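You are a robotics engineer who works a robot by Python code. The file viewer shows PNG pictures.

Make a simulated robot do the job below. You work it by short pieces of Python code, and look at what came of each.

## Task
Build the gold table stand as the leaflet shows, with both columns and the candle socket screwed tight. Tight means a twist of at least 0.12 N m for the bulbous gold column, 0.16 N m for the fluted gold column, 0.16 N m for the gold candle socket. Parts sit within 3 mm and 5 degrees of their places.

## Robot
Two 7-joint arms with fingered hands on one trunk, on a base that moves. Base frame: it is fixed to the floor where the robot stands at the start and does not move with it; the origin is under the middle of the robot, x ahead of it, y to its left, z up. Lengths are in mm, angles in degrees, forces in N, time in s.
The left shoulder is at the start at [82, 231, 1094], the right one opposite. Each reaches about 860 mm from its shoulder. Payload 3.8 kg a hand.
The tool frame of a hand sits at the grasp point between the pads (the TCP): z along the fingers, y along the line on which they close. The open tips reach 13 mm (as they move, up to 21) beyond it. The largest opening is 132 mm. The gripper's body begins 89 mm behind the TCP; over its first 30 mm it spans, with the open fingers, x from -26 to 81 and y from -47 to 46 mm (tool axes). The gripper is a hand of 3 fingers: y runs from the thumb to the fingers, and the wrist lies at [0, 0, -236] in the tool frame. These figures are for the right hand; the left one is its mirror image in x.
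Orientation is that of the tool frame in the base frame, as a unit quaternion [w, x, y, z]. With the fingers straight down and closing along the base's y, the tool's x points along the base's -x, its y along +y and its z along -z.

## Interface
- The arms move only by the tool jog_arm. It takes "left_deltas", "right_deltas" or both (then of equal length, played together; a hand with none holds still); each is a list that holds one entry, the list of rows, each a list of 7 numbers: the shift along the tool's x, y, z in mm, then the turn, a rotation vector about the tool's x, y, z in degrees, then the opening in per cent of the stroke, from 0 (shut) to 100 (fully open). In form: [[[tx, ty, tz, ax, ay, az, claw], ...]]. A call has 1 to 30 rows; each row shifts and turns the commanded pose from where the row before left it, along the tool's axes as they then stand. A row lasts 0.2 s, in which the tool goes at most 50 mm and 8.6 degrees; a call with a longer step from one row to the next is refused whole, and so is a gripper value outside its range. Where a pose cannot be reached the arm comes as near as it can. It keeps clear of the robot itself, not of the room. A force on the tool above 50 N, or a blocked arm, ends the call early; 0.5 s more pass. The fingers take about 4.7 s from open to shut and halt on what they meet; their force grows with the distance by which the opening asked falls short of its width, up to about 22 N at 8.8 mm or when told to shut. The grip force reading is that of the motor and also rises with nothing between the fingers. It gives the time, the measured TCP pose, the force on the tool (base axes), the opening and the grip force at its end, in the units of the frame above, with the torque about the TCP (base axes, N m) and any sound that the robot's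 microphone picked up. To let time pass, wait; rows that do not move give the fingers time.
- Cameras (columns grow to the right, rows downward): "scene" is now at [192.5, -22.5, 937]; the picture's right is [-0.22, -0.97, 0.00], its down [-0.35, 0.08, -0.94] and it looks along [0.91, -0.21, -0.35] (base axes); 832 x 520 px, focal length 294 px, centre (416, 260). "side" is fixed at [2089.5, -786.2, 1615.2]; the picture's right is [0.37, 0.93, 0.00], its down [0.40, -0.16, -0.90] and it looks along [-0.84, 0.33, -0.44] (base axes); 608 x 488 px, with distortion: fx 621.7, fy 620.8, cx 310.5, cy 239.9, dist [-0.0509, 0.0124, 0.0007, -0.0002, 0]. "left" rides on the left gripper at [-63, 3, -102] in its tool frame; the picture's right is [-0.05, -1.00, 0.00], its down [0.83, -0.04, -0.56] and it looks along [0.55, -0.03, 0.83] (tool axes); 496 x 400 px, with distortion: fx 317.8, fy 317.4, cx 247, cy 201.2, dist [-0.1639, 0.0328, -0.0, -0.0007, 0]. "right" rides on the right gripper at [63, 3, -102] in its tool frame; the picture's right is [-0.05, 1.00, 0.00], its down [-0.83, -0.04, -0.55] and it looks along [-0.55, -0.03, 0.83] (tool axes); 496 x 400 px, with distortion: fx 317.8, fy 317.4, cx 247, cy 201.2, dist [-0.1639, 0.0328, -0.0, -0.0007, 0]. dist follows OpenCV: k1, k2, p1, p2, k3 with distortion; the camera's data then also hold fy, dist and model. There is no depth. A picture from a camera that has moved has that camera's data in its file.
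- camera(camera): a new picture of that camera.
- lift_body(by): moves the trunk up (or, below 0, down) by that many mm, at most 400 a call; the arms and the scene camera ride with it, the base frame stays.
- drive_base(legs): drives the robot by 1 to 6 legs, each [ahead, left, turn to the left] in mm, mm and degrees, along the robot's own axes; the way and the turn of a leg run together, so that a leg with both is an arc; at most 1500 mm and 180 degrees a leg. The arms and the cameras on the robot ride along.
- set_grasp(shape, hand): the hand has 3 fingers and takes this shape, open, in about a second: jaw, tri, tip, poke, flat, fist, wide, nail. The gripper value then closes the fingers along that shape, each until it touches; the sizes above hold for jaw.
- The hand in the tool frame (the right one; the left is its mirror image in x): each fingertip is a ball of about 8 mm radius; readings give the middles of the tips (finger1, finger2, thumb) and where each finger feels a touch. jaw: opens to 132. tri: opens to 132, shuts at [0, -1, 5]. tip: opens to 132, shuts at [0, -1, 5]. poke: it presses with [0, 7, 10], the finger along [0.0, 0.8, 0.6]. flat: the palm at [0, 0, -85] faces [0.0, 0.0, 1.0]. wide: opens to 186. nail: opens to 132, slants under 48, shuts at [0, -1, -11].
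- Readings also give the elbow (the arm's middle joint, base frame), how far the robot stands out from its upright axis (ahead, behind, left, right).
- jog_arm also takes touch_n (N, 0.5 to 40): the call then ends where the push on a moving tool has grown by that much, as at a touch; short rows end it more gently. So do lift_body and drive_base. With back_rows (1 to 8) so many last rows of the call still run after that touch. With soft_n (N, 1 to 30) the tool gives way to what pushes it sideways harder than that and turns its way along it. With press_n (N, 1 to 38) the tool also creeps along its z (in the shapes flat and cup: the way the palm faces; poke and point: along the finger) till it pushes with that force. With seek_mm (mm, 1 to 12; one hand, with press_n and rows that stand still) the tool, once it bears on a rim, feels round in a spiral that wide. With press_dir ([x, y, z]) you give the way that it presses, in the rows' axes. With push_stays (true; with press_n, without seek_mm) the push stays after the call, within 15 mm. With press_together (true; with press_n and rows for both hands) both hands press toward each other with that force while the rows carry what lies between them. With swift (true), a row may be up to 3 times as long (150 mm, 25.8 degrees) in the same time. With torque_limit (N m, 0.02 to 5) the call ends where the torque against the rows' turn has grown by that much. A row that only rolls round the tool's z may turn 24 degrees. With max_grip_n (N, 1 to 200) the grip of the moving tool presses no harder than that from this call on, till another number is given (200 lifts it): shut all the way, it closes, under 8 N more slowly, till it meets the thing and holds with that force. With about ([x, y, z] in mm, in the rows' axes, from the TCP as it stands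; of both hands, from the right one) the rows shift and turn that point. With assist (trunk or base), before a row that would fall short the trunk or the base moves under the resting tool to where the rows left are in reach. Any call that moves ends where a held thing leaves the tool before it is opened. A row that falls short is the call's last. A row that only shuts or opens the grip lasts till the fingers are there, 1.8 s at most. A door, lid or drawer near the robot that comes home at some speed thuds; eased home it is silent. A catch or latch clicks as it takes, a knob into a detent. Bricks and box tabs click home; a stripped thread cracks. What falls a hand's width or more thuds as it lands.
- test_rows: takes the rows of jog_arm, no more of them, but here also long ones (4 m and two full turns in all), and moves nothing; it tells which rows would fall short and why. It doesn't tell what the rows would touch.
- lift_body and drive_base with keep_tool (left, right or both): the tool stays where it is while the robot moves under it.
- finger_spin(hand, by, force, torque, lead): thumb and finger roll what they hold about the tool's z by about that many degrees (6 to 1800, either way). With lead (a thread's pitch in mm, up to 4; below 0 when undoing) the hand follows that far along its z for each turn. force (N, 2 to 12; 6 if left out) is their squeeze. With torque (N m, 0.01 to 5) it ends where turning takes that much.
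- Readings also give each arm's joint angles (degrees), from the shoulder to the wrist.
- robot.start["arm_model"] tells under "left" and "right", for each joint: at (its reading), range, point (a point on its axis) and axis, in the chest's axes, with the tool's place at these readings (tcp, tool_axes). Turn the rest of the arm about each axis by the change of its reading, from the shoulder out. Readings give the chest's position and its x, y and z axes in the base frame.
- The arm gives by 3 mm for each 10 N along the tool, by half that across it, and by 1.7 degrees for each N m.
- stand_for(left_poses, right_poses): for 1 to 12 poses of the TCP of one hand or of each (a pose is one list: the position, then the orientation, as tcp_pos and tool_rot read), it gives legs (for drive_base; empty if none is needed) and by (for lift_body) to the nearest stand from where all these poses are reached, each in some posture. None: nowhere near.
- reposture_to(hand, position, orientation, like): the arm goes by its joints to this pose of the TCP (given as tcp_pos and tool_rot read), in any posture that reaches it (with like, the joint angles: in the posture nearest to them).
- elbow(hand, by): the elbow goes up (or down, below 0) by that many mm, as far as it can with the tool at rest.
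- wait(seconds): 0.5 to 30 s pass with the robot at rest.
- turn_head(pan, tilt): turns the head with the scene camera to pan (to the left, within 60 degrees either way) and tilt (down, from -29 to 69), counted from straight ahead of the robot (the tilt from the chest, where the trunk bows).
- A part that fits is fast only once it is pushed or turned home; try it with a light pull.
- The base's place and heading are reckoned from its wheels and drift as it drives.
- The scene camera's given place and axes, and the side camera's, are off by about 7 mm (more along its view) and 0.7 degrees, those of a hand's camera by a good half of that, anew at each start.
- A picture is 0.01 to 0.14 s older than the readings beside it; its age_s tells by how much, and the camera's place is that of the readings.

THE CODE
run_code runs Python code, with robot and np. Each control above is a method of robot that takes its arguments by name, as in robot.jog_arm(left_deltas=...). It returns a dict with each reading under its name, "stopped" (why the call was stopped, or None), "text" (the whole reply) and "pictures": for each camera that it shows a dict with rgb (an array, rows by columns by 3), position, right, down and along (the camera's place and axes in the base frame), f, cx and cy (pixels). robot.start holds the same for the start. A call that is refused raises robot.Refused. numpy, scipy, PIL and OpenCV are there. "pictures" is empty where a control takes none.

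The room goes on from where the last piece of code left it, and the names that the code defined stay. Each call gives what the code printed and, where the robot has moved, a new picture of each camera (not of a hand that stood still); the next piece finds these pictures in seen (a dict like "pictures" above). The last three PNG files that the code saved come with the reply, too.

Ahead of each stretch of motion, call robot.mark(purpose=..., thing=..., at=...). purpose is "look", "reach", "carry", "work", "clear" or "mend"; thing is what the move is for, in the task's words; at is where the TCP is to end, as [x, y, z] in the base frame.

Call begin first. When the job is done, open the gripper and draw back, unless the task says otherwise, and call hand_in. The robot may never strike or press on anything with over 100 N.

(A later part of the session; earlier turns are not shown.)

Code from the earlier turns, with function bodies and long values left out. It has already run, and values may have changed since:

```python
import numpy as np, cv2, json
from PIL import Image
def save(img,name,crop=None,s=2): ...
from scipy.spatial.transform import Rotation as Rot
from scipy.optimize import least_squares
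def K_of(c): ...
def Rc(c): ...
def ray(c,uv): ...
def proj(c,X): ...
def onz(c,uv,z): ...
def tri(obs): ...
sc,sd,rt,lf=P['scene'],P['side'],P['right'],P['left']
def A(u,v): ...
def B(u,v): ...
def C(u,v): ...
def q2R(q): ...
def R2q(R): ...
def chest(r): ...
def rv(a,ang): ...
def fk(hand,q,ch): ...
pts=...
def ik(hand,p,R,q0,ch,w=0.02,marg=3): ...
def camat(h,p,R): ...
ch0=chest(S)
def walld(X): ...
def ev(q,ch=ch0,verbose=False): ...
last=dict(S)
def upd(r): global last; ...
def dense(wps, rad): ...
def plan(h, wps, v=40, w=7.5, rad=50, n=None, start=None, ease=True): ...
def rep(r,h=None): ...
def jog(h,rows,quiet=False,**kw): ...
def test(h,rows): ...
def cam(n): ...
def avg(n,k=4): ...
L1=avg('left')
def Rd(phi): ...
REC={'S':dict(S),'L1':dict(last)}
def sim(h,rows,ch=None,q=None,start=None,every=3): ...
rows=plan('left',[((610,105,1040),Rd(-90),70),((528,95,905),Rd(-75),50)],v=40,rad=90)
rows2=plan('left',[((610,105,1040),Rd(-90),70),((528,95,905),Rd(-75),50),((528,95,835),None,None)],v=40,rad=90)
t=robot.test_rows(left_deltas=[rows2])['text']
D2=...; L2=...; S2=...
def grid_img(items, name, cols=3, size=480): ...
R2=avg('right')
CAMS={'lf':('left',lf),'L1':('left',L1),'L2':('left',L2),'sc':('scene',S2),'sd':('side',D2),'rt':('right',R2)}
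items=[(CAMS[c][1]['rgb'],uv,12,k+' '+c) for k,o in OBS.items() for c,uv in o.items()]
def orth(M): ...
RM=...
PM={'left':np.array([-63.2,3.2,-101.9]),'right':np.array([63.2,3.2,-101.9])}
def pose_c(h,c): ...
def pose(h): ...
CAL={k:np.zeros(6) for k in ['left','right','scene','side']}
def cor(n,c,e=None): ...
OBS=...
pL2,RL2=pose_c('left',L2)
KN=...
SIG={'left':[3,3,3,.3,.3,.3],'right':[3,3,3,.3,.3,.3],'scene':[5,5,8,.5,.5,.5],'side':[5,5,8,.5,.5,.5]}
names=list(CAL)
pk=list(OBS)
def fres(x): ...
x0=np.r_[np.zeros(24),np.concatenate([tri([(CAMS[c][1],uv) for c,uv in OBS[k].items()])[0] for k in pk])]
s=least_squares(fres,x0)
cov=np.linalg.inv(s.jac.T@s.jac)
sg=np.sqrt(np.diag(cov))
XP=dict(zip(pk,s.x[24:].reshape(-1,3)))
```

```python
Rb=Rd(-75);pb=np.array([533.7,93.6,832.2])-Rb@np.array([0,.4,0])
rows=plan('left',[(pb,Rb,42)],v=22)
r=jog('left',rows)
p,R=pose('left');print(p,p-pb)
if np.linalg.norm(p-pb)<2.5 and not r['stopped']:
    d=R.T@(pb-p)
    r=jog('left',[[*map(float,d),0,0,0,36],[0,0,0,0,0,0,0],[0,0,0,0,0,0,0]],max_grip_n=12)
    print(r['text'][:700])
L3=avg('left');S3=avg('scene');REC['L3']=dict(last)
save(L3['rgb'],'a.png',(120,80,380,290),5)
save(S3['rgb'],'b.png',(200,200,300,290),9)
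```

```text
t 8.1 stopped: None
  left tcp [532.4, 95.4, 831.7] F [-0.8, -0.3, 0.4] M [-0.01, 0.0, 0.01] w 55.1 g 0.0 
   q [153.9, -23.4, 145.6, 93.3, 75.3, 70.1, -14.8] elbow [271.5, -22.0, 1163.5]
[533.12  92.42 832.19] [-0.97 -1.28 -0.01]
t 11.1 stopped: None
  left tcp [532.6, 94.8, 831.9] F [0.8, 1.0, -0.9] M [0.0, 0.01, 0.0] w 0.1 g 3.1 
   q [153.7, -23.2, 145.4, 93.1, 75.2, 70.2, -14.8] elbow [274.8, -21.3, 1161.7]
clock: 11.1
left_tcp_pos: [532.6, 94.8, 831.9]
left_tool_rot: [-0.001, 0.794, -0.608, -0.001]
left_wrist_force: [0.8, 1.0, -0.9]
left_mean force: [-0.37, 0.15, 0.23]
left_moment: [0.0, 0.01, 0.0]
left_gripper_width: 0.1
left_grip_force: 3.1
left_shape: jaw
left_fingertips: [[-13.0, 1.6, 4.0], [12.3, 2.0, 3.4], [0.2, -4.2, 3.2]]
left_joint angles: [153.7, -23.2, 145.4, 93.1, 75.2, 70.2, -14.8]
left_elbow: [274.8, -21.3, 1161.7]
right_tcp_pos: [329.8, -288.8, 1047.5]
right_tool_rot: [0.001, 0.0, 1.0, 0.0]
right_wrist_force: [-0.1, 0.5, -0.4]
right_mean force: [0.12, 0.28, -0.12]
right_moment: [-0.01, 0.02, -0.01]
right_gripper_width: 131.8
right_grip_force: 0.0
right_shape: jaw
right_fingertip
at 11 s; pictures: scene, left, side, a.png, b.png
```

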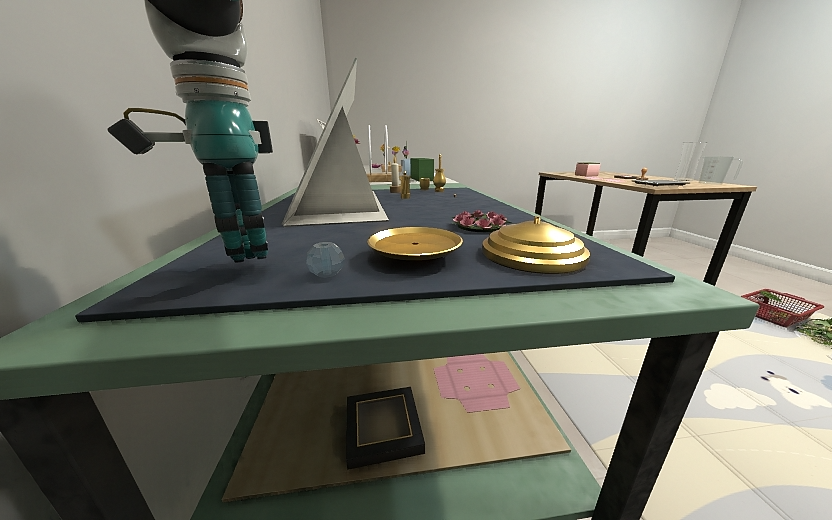

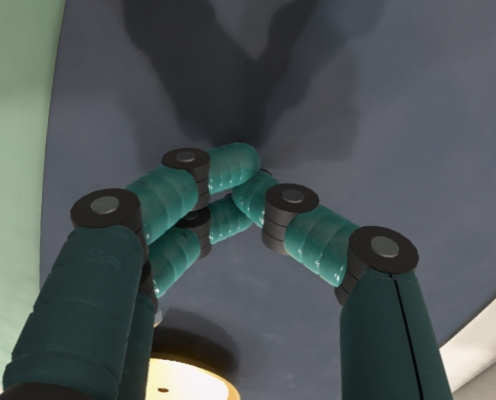

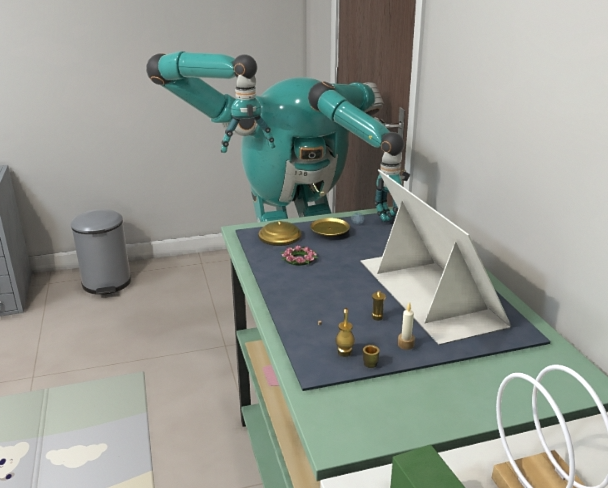

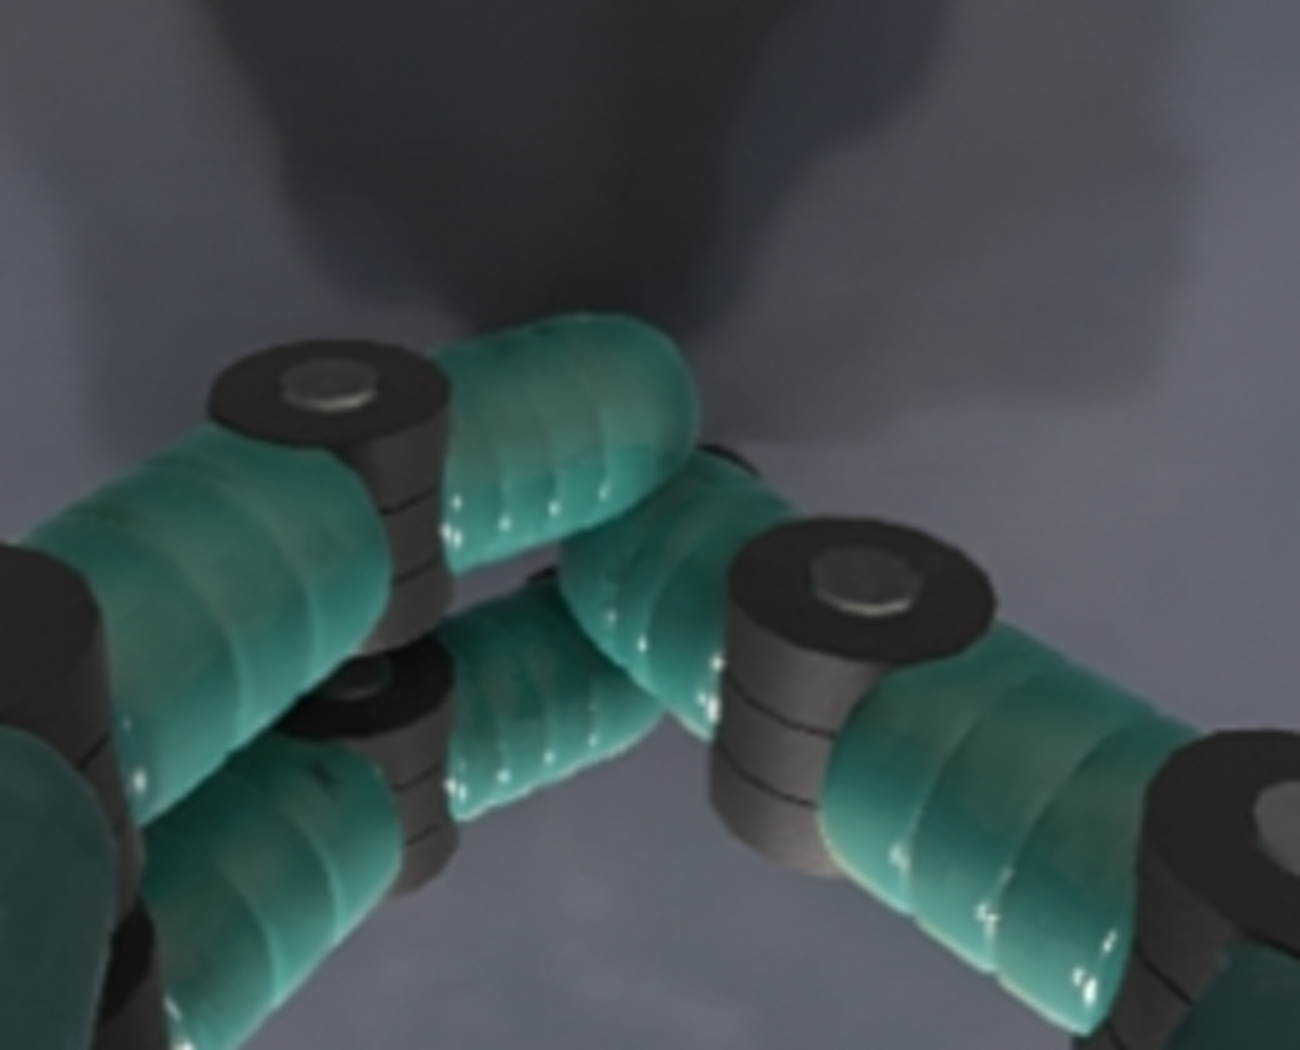

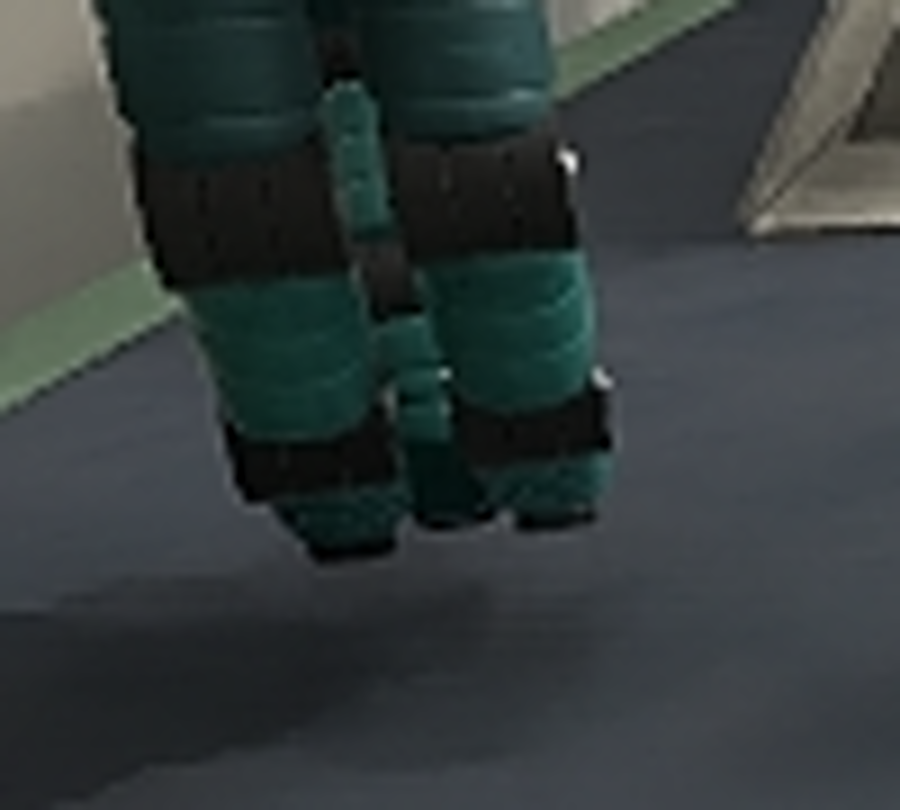

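```python
print(r['text'][700:])
R3=avg('right');D3=avg('side');S3=avg('scene',8)
def bright(img,g=2.0): return np.clip(img.astype(float)*g,0,255).astype(np.uint8)
grid_img([(bright(S3['rgb']),(325,260),28,'scene',[]),(bright(D3['rgb'],1.6),(359,220),14,'side',[]),(bright(S2['rgb']),(250,257),28,'before',[]),(bright(L2['rgb'],1.6),(244,127),40,'before',[])],'a.png',2,700)
save(R3['rgb'],'b.png',None,2)
print(tri([(cor('scene',S3),(325,260)),(cor('side',D3),(359,220))]))
```

```text
s: [[12.5, 74.1, 5.0], [-11.8, 74.5, 5.1], [0.6, -74.8, 3.9]]
right_joint angles: [38.8, 127.4, 17.7, 123.8, -45.1, 91.3, 137.7]
right_elbow: [112.0, -495.2, 1256.3]
left joints allow a turn about the tool's z of: [150.0, -180.0]
trunk travel left (down, up): [-373.0, 109.0]
robot x, y, heading: [-2.9, -0.4, -0.1]
stands out: [588.0, 280.0, 313.0, 574.0]
chest position: [42.0, 1.1, 1070.8]
chest axes: [[0.8898, 0.0, -0.4564], [0.0, 1.0, 0.0], [0.4564, 0.0, 0.8898]]
head pan, tilt: [-12.9, 20.7]
(array([507.5,  11.4, 823.6]), [1.2, 1.2])
at 11 s; pictures: a.png, b.png
```

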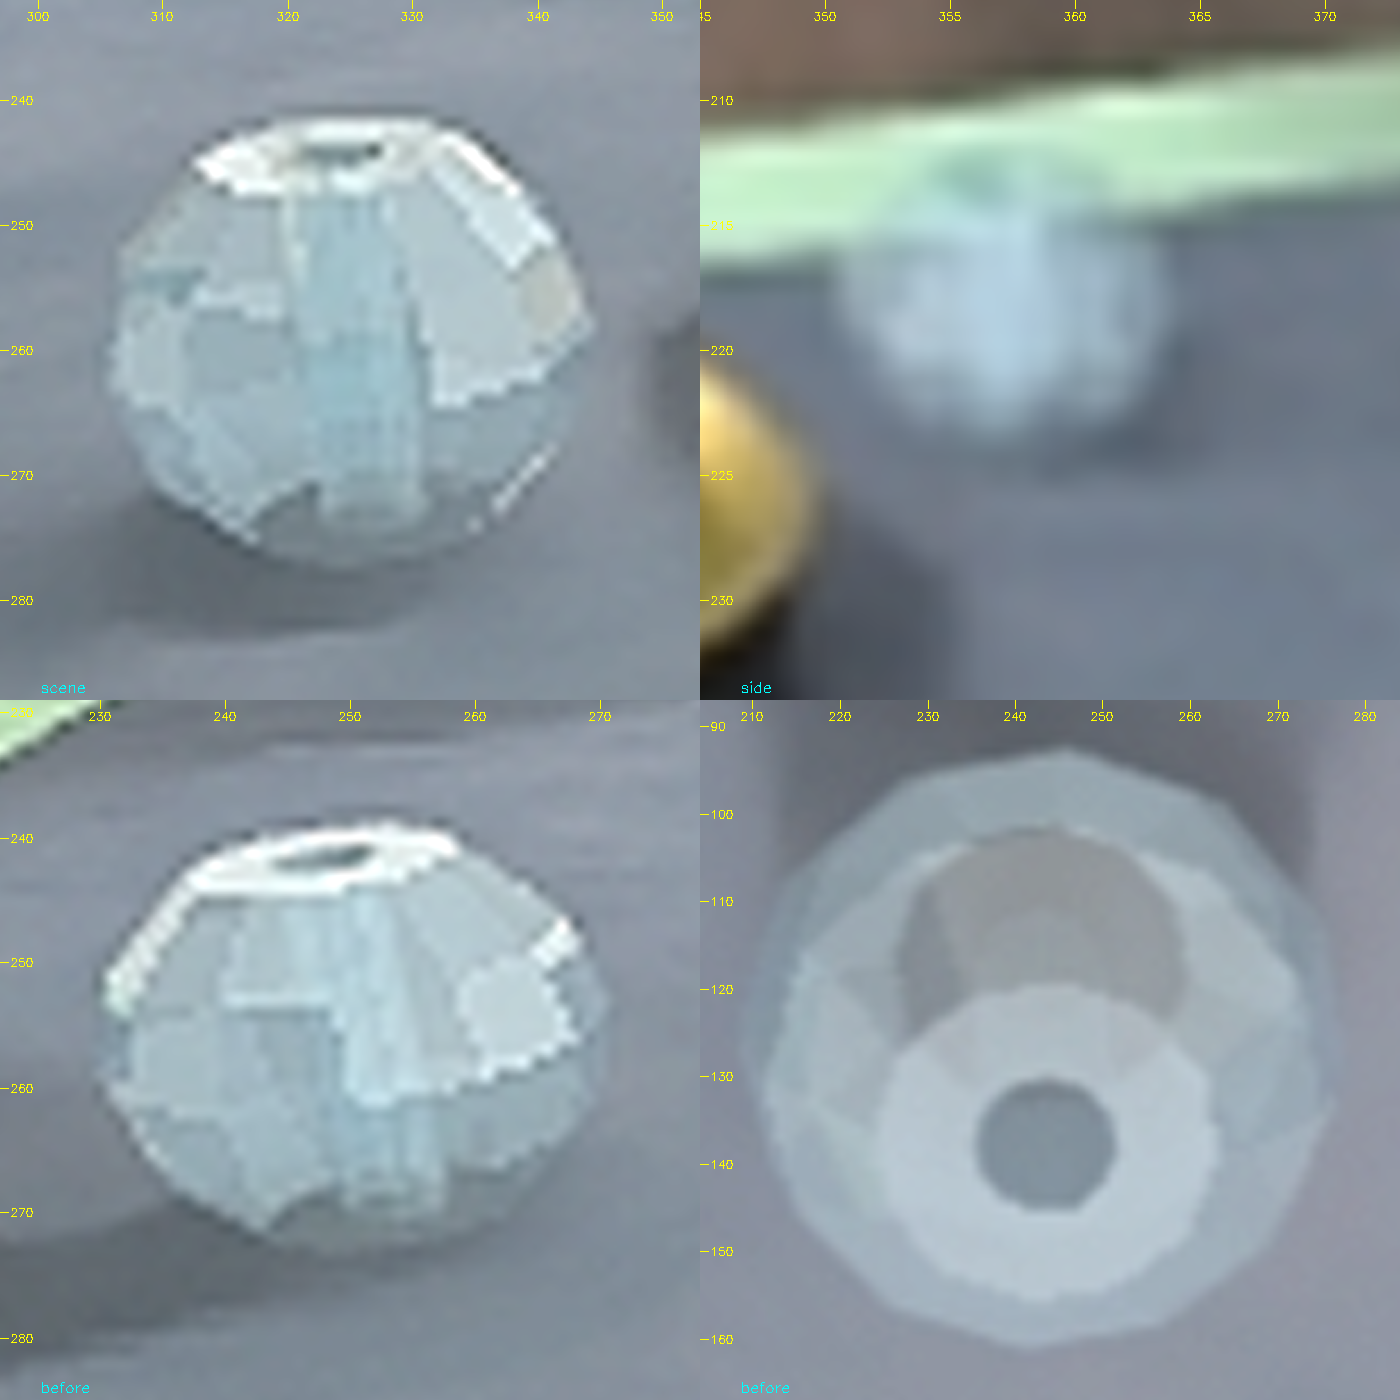

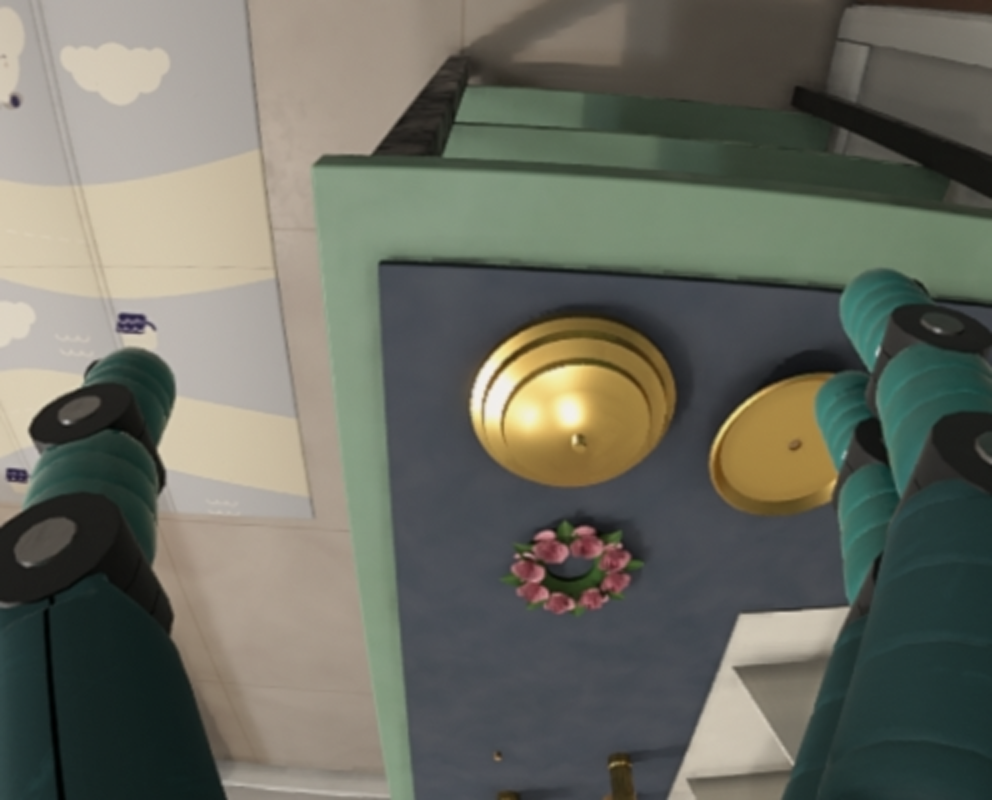

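```python
bt=onz(cor('scene',S3),(324.2,244.3),844.2);print(bt,tri([(cor('scene',S3),(325.2,259.5)),(cor('side',D3),(357.2,217.8))]))
Rb=Rd(-85)
rows=plan('left',[((528,80,878),Rd(-78),20),((bt[0],bt[1],878),Rb,45)],v=18,rad=35)
rows2=plan('left',[((528,80,878),Rd(-78),20),((bt[0],bt[1],878),Rb,45),((bt[0],bt[1],832),Rb,45)],v=18,rad=35)
t=robot.test_rows(left_deltas=[rows2])['text'];print(len(rows),t);sim('left',rows2)
```

```text
[498.54   8.38 844.2 ] (array([497.8,  10. , 827.5]), [0.9, 0.9])
8 left hand would fall short: row 4, 5, 6, 7, 8, 9 (row 4: joint 2, 3 at its end (1 is at the shoulder); short by 17.0 mm and 2.0 degrees; another posture of the arm reaches the last pose; with assist the robot looks for a place from which the rows are in reach)
left fingertips at the last pose, as now bent (base frame): [[494.0, 21.0, 827.0], [496.0, -3.0, 827.0], [502.0, 9.0, 828.0]]
0 [533.  92. 841.] [155. -22. 146.  92.  74.  71. -14.] elb [ 276.  -16. 1170.] 2.8
3 [521.  63. 878.] [159. -22. 146.  89.  71.  78. -14.] elb [ 264.  -19. 1186.] 13.2
6 [501.  15. 874.] [156. -22. 146.  80.  70.  85. -11.] elb [ 271.  -17. 1177.] 36.5
9 [499.   8. 832.] [150. -22. 146.  76.  71.  83. -10.] elb [ 287.  -13. 1153.] 44.7
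at 11 s; pictures: scene, side
```

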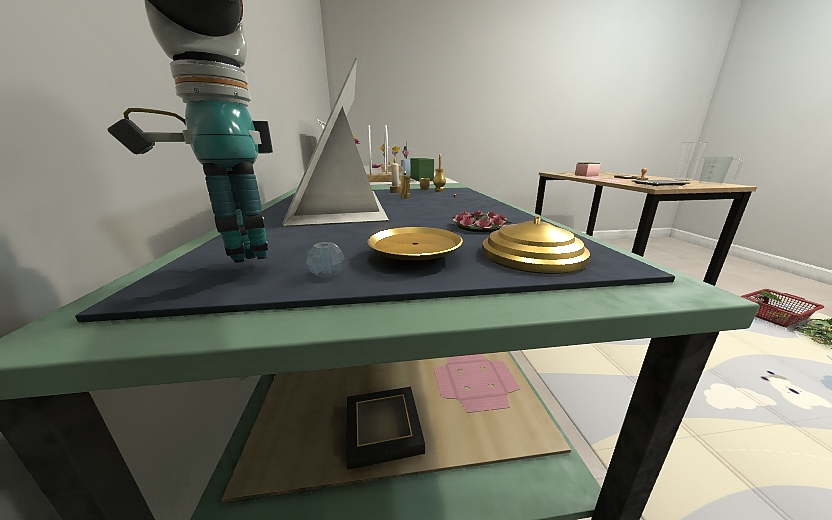

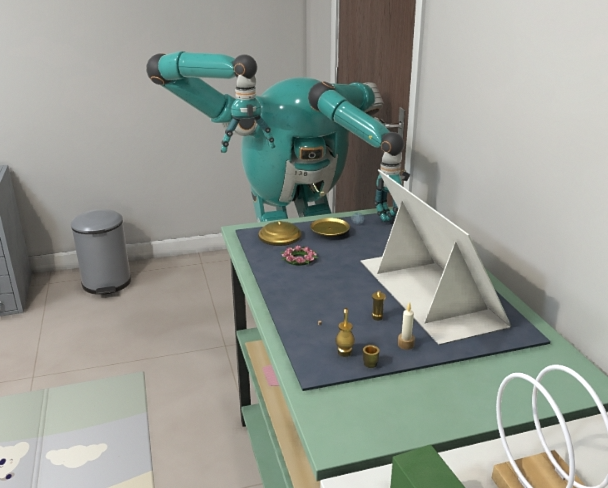

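```python
cs=cor('side',D3);cc=cor('scene',S3);cr=cor('right',R3)
for k,c,uv in [('bin',cs,(105,293)),('cabinet',cs,(22,311)),('playmat corner',cs,(144,372)),('playmat edge',cs,(152,487)),('playmat c2',cr,(156,259)),('playmat e2',cr,(124,0)),('table2 leg',cc,(636,259)),('table2 leg b',cc,(708,283)),('table2 c',cc,(588,236)),('basket',cc,(790,325))]:
    print(k,onz(c,uv,0))
T0=np.array([346.,-390.]);ang=np.arctan2(XP['matfr'][1]-XP['matnr'][1],XP['matfr'][0]-XP['matnr'][0]);print(np.degrees(ang))
es=np.array([np.cos(ang),np.sin(ang)]);et=np.array([-es[1],es[0]])
print('table corner',tri([(cor('scene',S2),(757,306)),(cs,B(5,308)),(cr,C(392,207))]))
OB={'stud':XP['stud'],'dish':XP['dishhole'],'ball':bt}
for k in ['wreath','bulb top','flute top','socket top','candle top']:
    OB[k]=tri([(cor('scene' if c is sc else 'side' if c is sd else 'right',c),uv) for c,uv in pts[k]])[0] if isinstance(pts,dict) else None
obs={'wreath':[(sc,A(945,635)),(sd,B(318,418)),(rt,C(714,712))],'bulb top':[(sc,A(807,402)),(sd,B(504,635))],'flute top':[(sc,A(684,462)),(sd,B(634,567))],'socket top':[(sc,A(752,486)),(sd,B(605,797))],'candle top':[(sc,A(647,434)),(sd,B(754,650))]}
for k,v in obs.items(): OB[k]=tri([(cor('scene' if c is sc else 'side' if c is sd else 'right',c),uv) for c,uv in v])[0]
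for k,v in OB.items(): print(k,v,'s,t',(v[:2]-T0)@es,(v[:2]-T0)@et)
print('knee',tri([(cor('left',lf),(231,168)),(cor('left',L2),(26,95))]))
def chest_at(x,y,hd):
    Rz=rv([0,0,1],hd);cp,cR=ch0;return np.array([x,y,0])+Rz@(cp-np.array([-2.9,-.4,0])),Rz@cR
for s0,d,th in [(230,290,90),(250,280,88),(270,280,86),(250,270,85)]:
    c=T0+s0*es-d*et;hd=np.degrees(ang)+th;ch=chest_at(*c,hd)
    out=[]
    for h,k,z in [('right','bulb top',860),('right','flute top',860),('right','socket top',840),('right','candle top',880),('right','stud',1135),('right','stud',1080),('left','ball',832),('left','dish',835),('left','stud',1060)]:
        sh=ch[0]+ch[1]@np.array([26,231*(1 if h=='left' else -1),38]);out.append((k,round(np.linalg.norm(np.r_[OB[k][:2],z+236]-sh))))
    print(s0,d,th,c,hd,out)
```

```text
bin [-807.68 -748.01    0.  ]
cabinet [ -781.24 -1143.13     0.  ]
playmat corner [ -84.17 -658.07    0.  ]
playmat edge [ 539.88 -725.11    0.  ]
playmat c2 [1384.78 -804.61    0.  ]
playmat e2 [ 234.5  -687.91    0.  ]
table2 leg [ 2126.68 -2466.5      0.  ]
table2 leg b [ 1603.27 -2531.45     0.  ]
table2 c [ 2838.1  -2596.46     0.  ]
basket [ 1084.06 -2367.15     0.  ]
-5.788001621275618
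table corner (array([ 345.5, -387.6,  801.3]), [0.5, 0.3, 0.5])
stud [ 497.8  -247.66  860.42] s,t 136.67312198535436 156.92065025696735
dish [530.51 -98.23 827.35] s,t 154.1431242993489 308.8921040606232
ball [498.54   8.38 844.2 ] s,t 111.59051545376879 411.73135146100424
wreath [ 650.5 -243.   821.3] s,t 288.1229636214481 176.95877439108153
bulb top [1097.4 -307.6  921. ] s,t 739.2593780339554 157.75706636740412
flute top [1000.4 -178.8  880.3] s,t 629.7646819423361 276.11817285008266
socket top [1152.2 -272.7  845.5] s,t 790.2604057204381 198.00560888663838
candle top [1123.1 -170.4  894.8] s,t 750.9920160272343 296.84939256018396
knee (array([395.2,  89.1, 856.4]), [21.3, 21.3])
230 290 90 [ 545.58 -701.72] 84.21199837872439 [('bulb top', 458), ('flute top', 510), ('socket top', 521), ('candle top', 581), ('stud', 559), ('stud', 534), ('ball', 628), ('dish', 538), ('stud', 437)]
250 280 88 [ 566.49 -693.78] 82.21199837872439 [('bulb top', 443), ('flute top', 501), ('socket top', 506), ('candle top', 568), ('stud', 572), ('stud', 547), ('ball', 606), ('dish', 514), ('stud', 415)]
270 280 86 [ 586.39 -695.8 ] 80.21199837872439 [('bulb top', 437), ('flute top', 503), ('socket top', 499), ('candle top', 565), ('stud', 591), ('stud', 567), ('ball', 596), ('dish', 501), ('stud', 403)]
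250 270 85 [ 567.5  -683.84] 79.21199837872439 [('bulb top', 442), ('flute top', 503), ('socket top', 505), ('candle top', 568), ('stud', 575), ('stud', 551), ('ball', 584), ('dish', 492), ('stud', 396)]
at 11 s; pictures: none, as the robot has not moved
```

```python
rows=plan('left',[((520,125,990),None,35)],v=35)
t=robot.test_rows(left_deltas=[rows])['text'];print(t)
if t.startswith('every row'):
    robot.mark(purpose="clear",thing="crystal ball",at=[520,125,990])
    r=jog('left',rows)
    def leg_end(st,l):
        x,y,h=st;th=np.radians(l[2])
        V=np.eye(2) if abs(th)<1e-6 else np.array([[np.sin(th),-(1-np.cos(th))],[1-np.cos(th),np.sin(th)]])/th
        d=rv([0,0,1],h)[:2,:2]@V@np.array(l[:2]);return (x+d[0],y+d[1],h+l[2])
    st=tuple(last['robot x, y, heading']);legs=[[-20,-390,0],[0,-505,80.8]]
    for l in legs: st=leg_end(st,l);print(st)
    d=rv([0,0,1],st[2])[:2,:2].T@(np.array([566,-696])-st[:2]);legs.append([float(d[0]),float(d[1]),0]);print(legs)
    robot.mark(purpose="reach",thing="bulbous gold column",at=[1097,-308,860])
    r=upd(robot.drive_base(legs=legs));print(r['text'])
```

```text
every row is in reach
left fingertips at the last pose, as now bent (base frame): [[514.0, 136.0, 986.0], [521.0, 113.0, 985.0], [524.0, 126.0, 986.0]]
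t 12.9 stopped: None
  left tcp [519.1, 125.9, 990.1] F [-1.1, -0.8, 0.3] M [0.01, 0.01, 0.02] w 45.3 g 0.1 
   q [161.3, -21.3, 128.9, 93.4, 69.0, 91.2, -18.6] elbow [256.5, -17.4, 1209.2]
(np.float64(-23.580647600966092), np.float64(-390.3644994288642), -0.1)
(np.float64(276.6473233004845), np.float64(-744.3811712269877), 80.7)
[[-20, -390, 0], [0, -505, 80.8], [94.50573359293652, -277.73076091879045, 0]]
clock: 24.2
left_tcp_pos: [536.1, -163.9, 989.9]
left_tool_rot: [0.001, 0.999, 0.037, 0.0]
left_wrist_force: [-0.2, 0.4, -0.2]
left_moment: [0.01, 0.0, 0.01]
left_gripper_width: 45.3
left_grip_force: 0.1
left_shape: jaw
left_fingertips: [[-11.4, 30.7, 5.1], [11.5, 30.3, 4.4], [-0.1, -32.2, 3.7]]
left_joint angles: [161.3, -21.3, 128.9, 93.4, 69.0, 91.2, -18.6]
left_elbow: [627.1, -447.8, 1208.8]
right_tcp_pos: [909.6, -427.0, 1048.2]
right_tool_rot: [0.0, -0.637, 0.771, 0.001]
right_wrist_force: [0.2, 0.2, 0.6]
right_moment: [0.0, 0.01, -0.01]
right_gripper_width: 131.8
right_grip_force: 0.0
right_shape: jaw
right_fingertips: [[12.5, 74.1, 5.0], [-11.8, 74.5, 5.1], [0.6, -74.8, 3.9]]
right_joint angles: [38.3, 127.4, 17.6, 124.0, -45.3, 90.8, 137.6]
right_elbow: [1069.9, -676.2, 1257.7]
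trunk travel left (down, up): [-373.0, 108.0]
robot x, y, heading: [562.0, -701.0, 79.2]
stands out: [589.0, 280.0, 312.0, 573.0]
chest position: [571.4, -656.3, 1072.7]
chest axes: [[0.1666, 0.8758, -0.4529], [-0.9824, 0.1866, -0.0006], [0.084, 0.4451, 0.8915]]
head pan, tilt: [-12.9, 20.7]
cut short: leg 2
at 24 s; pictures: scene, right, left, side
```

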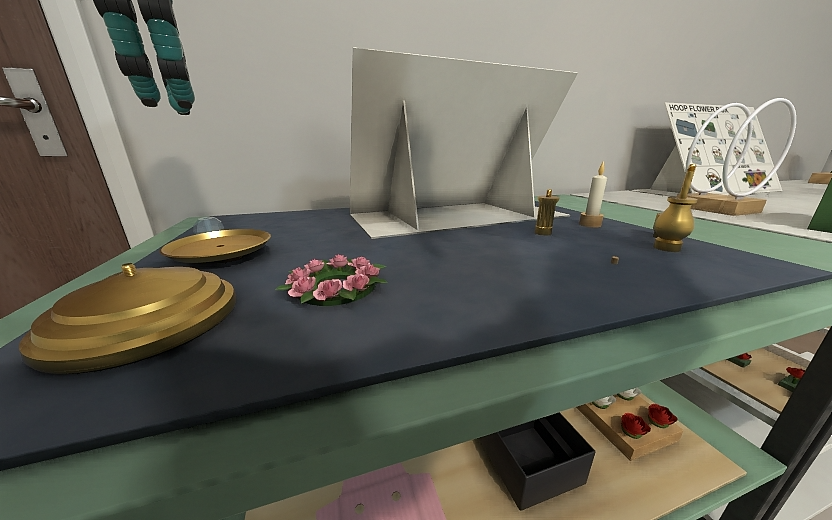

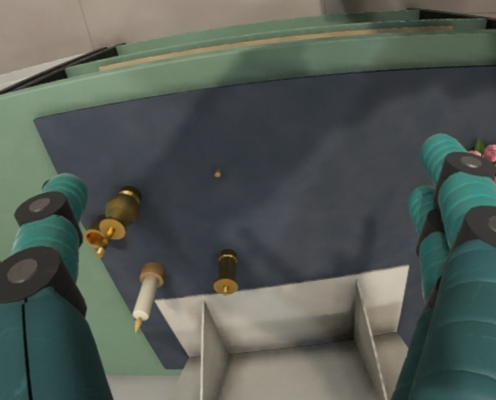

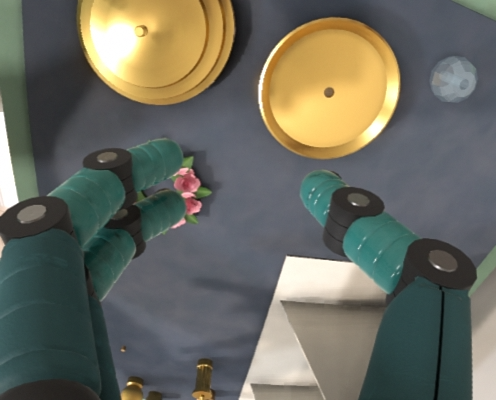

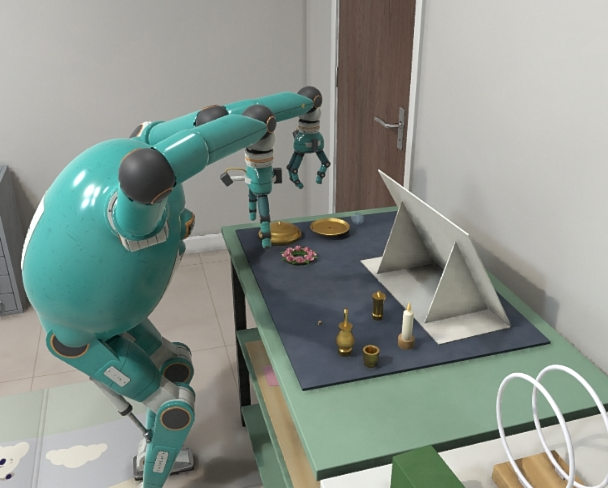

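```python
print(r['stopped'])
L4=avg('left');R4=avg('right');S4=avg('scene');D4=avg('side');REC['L4']=dict(last)
CAMS.update({'L4':('left',L4),'R4':('right',R4),'S4':('scene',S4),'S3':('scene',S3)})
NEW={
'stud':{'L4':(139.5,30.5),'S4':(127.5,264.5)},
'dishhole':{'L4':(328.5,92),'S4':(221,245)},
'leafnr':{'L4':(286,255.5),'S4':(371.5,237.5),'R4':(408,265.5)},
'tiny':{'L4':(123.5,349),'S4':(615,260),'R4':(217,173)},
'matfr':{'R4':(34,120)},
'ltn':{'S4':(353,47.5)},
'ltf':{'S4':(577.5,72),'sc':A(508,205),'sd':B(994,340)},
'leafnl':{'S4':(351,214)},
'ball2':{'L4':(463,81),'S3':(324.2,244.3),'S4':(208,217)},
'bulbtop':{'S4':(693,165),'R4':(99,254),'sc':A(807,402),'sd':B(504,635)},
'flutetop':{'S4':(549.5,189.5),'R4':(225.5,292),'sc':A(684,462),'sd':B(634,567)},
'flame':{'S4':(604,160),'R4':(135,333),'sd':B(758,607)},
'leaffr':{'R4':(154,300),'sd':B(875,777),'S4':(570,215)},
}
items=[(CAMS[c][1]['rgb'],uv,12,k+' '+c) for k,o in NEW.items() for c,uv in o.items()]
print(len(items));grid_img(items[:15],'a.png',5,300);grid_img(items[15:],'b.png',6,260)
```

```text
None
33
at 24 s; pictures: a.png, b.png
```

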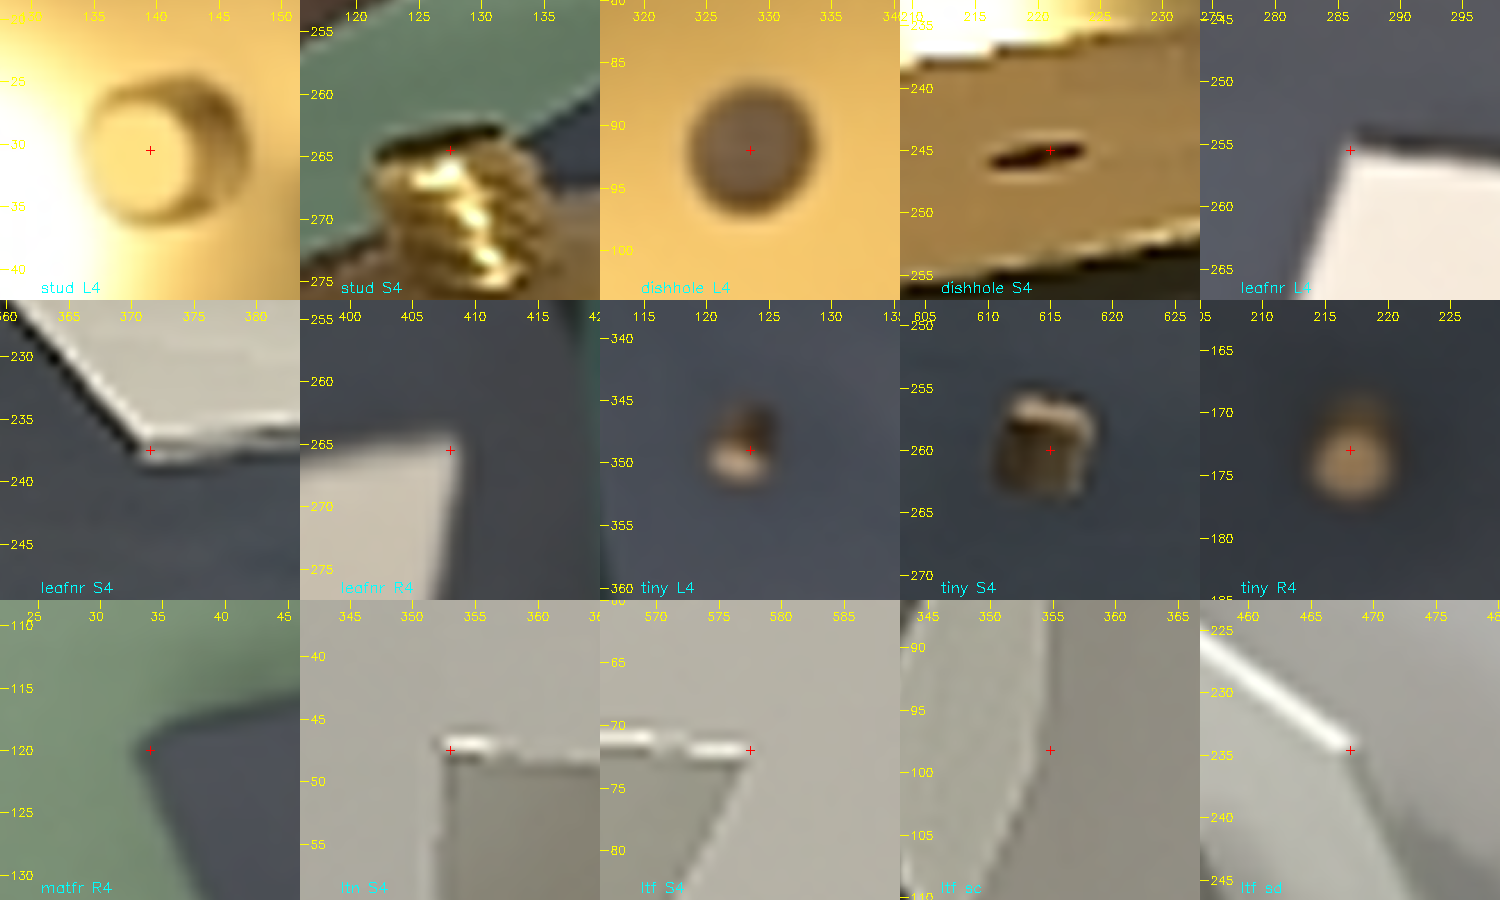

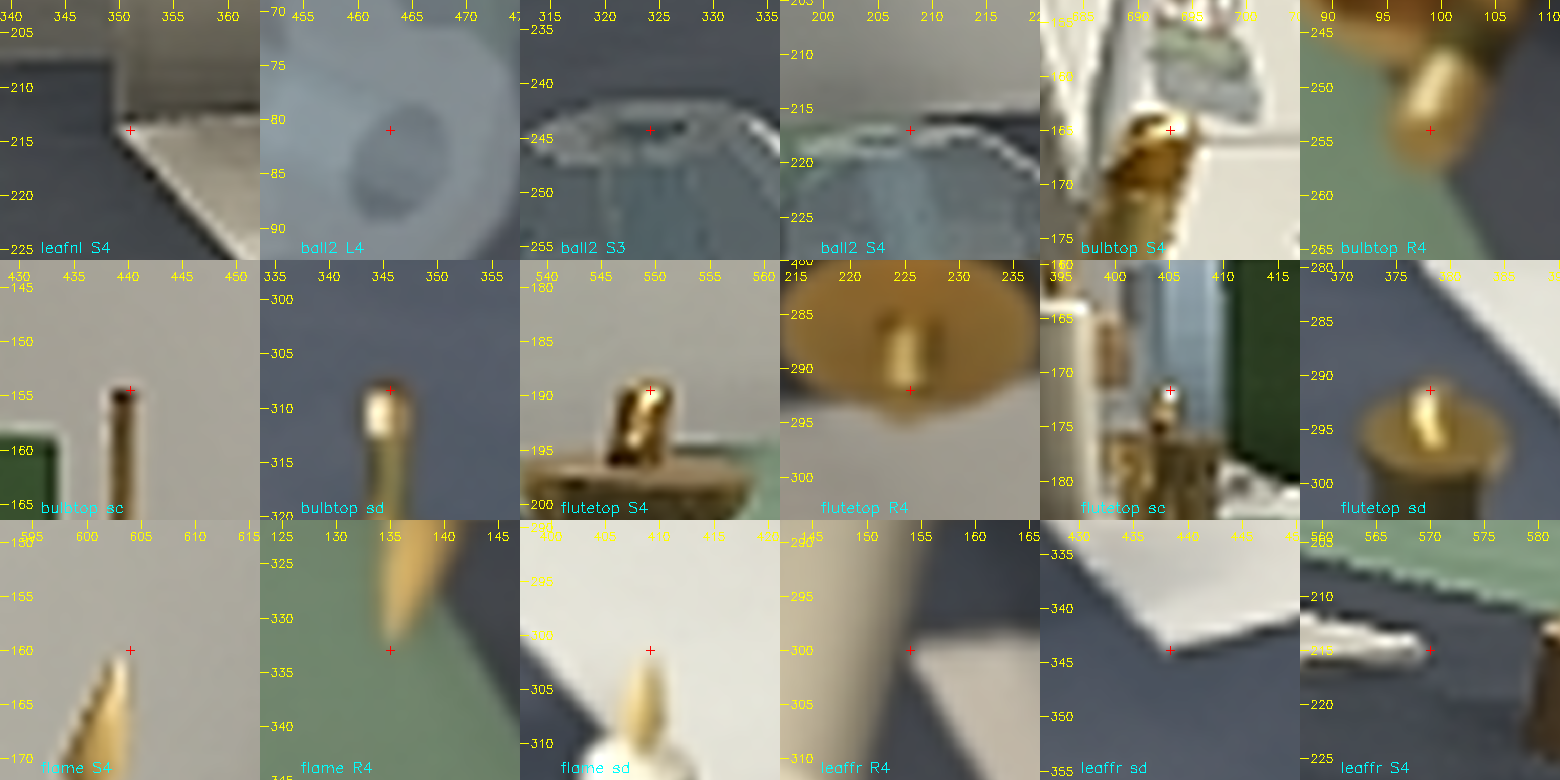

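```python
NEW={
'stud':{'L4':(138.5,31.0),'S4':(126.9,264.6)},
'dishhole':{'L4':(328.6,92.0),'S4':(219.9,245.4)},
'leafnr':{'L4':(285.6,255.3),'S4':(370.8,236.6),'R4':(408.8,264.2)},
'tiny':{'L4':(123.0,348.5),'S4':(614.5,259.7),'R4':(217.3,172.6)},
'matfr':{'R4':(32.8,120.2)},
'ltn':{'S4':(352.2,47.3)},
'ltf':{'S4':(577.6,71.8),'sd':(468.7,234.4)},
'leafnl':{'S4':(349.6,213.2)},
'ball2':{'L4':(463.7,83.7),'S3':(324.2,244.2),'S4':(206.5,217.5)},
'bulbtop':{'S4':(692.3,164.1),'R4':(98.3,254.9),'sc':(439.4,154.1),'sd':(345.3,308.9)},
'flutetop':{'S4':(549.1,189.2),'R4':(225.2,292.6),'sc':(404.5,171.2),'sd':(378.2,291.3)},
'flame':{'S4':(603.6,160),'R4':(135.1,332.8),'sd':(409.2,301.3)},
'leaffr':{'R4':(153.6,299.5),'sd':(438.1,344),'S4':(570,214.2)},
}
for k,o in NEW.items(): OBS.setdefault(k,{}).update(o)
OLD={'lf','L1','L2','sc','sd','rt','S3'}
def mv(c,T):
    Rz=rv([0,0,1],T[2]);d=dict(c);o=np.array([700,-200,0.]);d['position']=Rz@(c['position']-o)+o+np.array([T[0],T[1],0])
    for k in ['right','down','along']: d[k]=Rz@c[k]
    return d
def BA(verbose=True):
    global XP,TD
    pk=list(OBS);ck=[k for k in CAMS if CAMS[k][0] in('left','right')]
    n0=27+6*len(ck)
    def fres(x):
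        E={n:x[6*i:6*i+6] for i,n in enumerate(names)};T=x[24:27];J=dict(zip(ck,x[27:n0].reshape(-1,6)));X=dict(zip(pk,x[n0:].reshape(-1,3)))
        c0={k:cor(n,c,E[n]+J.get(k,0)) for k,(n,c) in CAMS.items()};cc={k:(mv(c,T) if k in OLD else c) for k,c in c0.items()};r=[]
        for c in cc:
            ks=[k for k in pk if c in OBS[k]]
            if ks: r+=list(((proj(cc[c],[X[k] for k in ks])-np.array([OBS[k][c] for k in ks]))/.45).ravel())
        for c,Xk,uv,s in KN: r+=list((proj(c0[c],Xk)[0]-uv)/s)
        z=X['matnr'][2]
        r+=[(z-X['matnl'][2])/.3,(z-X['matfr'][2])/.3,(X['leafnr'][2]-z-2)/1,(X['leafnl'][2]-X['leafnr'][2])/.5,(X['leaffr'][2]-X['leafnr'][2])/.3,(X['ball2'][2]-X['balltop'][2])/.2]
        for n in names: r+=list(E[n]/SIG[n])
        for k in ck: r+=list(J[k]/np.array([.4,.4,.4,.06,.06,.06]))
        return np.array(r)
    x0=np.r_[np.concatenate([CAL[n] for n in names]),np.zeros(n0-24),np.concatenate([XP[k] if k in XP else tri([(CAMS[c][1],uv) for c,uv in OBS[k].items()])[0] for k in pk])]
    s=least_squares(fres,x0,loss='soft_l1',f_scale=2,x_scale='jac');sg=np.sqrt(np.diag(np.linalg.pinv(s.jac.T@s.jac)))
    for i,n in enumerate(names): CAL[n]=s.x[6*i:6*i+6];print(n,CAL[n],sg[6*i:6*i+6])
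    TD=s.x[24:27];XP=dict(zip(pk,s.x[n0:].reshape(-1,3)));print('cost',s.cost,len(s.fun)-len(x0),'max',abs(s.fun).max(),'drift',TD)
    if verbose:
        for i,k in enumerate(pk): print(k,XP[k],sg[n0+3*i:n0+3+3*i])
BA()
print(D4['position'],D2['position'])
def profile(c,xy,z0,z1,hw,s=8,g=1.0):
    # picture re-projected on the upright plane through xy that faces the camera
    d=np.array(xy[:2])-c['position'][:2];d/=np.linalg.norm(d);e=np.array([d[1],-d[0],0])
    a,b=np.meshgrid(np.arange(-hw,hw,1/s),np.arange(z1,z0,-1/s))
    X=np.array([xy[0],xy[1],0])+a.reshape(-1,1)*e+b.reshape(-1,1)*np.array([0,0,1])
    uv=proj(c,X).reshape(*a.shape,2).astype(np.float32);t=bright(cv2.remap(c['rgb'],uv[...,0],uv[...,1],cv2.INTER_CUBIC),g)
    for z in range(int(np.ceil(z0/10))*10,int(z1),10):
        Y=int((z1-z)*s);cv2.line(t,(0,Y),(14,Y),(255,255,0),1);cv2.putText(t,str(z),(16,Y+4),0,.4,(255,255,0),1);cv2.circle(t,(int(hw*s),Y),1,(255,0,0),-1)
    for x in range(-int(hw//10)*10,int(hw),10):
        Xp=int((x+hw)*s);cv2.line(t,(Xp,0),(Xp,10),(255,255,0),1);cv2.putText(t,str(x),(Xp-8,22),0,.4,(255,255,0),1)
    return t
c=cor('scene',S4);cd=mv(cor('side',D2),TD)
sock=onz(cd,B(605,797),845.5);print(sock)
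Image.fromarray(np.hstack([profile(c,XP[k],800,930,28,g=1.3) for k in ['bulbtop','flutetop','flame']]+[profile(mv(cor('scene',S2),TD),sock,800,930,24,g=1.3)])).save('a.png')
Image.fromarray(np.vstack([profile(c,XP[k],785,870,80,g=1.2) for k in ['stud','dishhole']])).save('b.png')
save(R4['rgb'],'c.png',(60,160,260,345),6)
```

```text
left [ 1.6  -0.04 -2.99 -0.04  0.44  0.4 ] [0.91 0.7  0.77 0.12 0.15 0.1 ]
right [ 0.64  0.27  1.74 -0.55 -0.03 -0.37] [1.53 1.26 1.28 0.14 0.15 0.13]
scene [  1.8   -1.24 -14.24  -0.26  -0.08   0.32] [1.18 0.9  0.88 0.06 0.13 0.06]
side [ 6.55 -4.88  0.43 -0.31 -0.1  -0.08] [4.21 3.28 5.2  0.11 0.14 0.16]
cost 32.285069473827534 89 max 1.9967368570104957 drift [-0.95  5.03 -0.73]
balltop [536.36 100.43 844.  ] [0.9  1.   0.89]
dishhole [530.45 -92.12 827.08] [0.55 0.73 0.91]
leafnr [730.12 -89.45 813.04] [0.77 0.69 0.96]
leafnl [736.93 102.28 813.05] [1.02 0.95 0.98]
stud [ 496.77 -240.95  860.16] [0.56 0.71 0.87]
matnr [ 398.62 -351.09  809.59] [1.03 1.19 0.95]
matnl [460.34 222.17 809.56] [1.23 1.36 0.95]
matfr [1170.23 -435.02  809.57] [1.94 1.44 0.98]
tiny [ 973.39 -314.17  814.58] [1.25 0.97 1.05]
ltn [ 731.55  -46.76 1073.4 ] [0.95 0.92 0.93]
ltf [1151.27  -60.5  1074.  ] [1.92 1.51 1.13]
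ball2 [499.59  16.01 844.01] [0.68 0.91 0.89]
bulbtop [1094.65 -306.74  922.13] [1.61 1.18 0.95]
flutetop [ 998.09 -176.5   881.27] [1.3  1.11 1.  ]
flame [1119.93 -169.46  922.36] [1.65 1.33 1.01]
leaffr [1148.74 -103.65  813.02] [1.76 1.46 0.99]
[2089.5 -786.2 1615.2] [2089.5 -786.2 1615.2]
[1147.49 -271.18  845.5 ]
at 24 s; pictures: a.png, b.png, c.png
```

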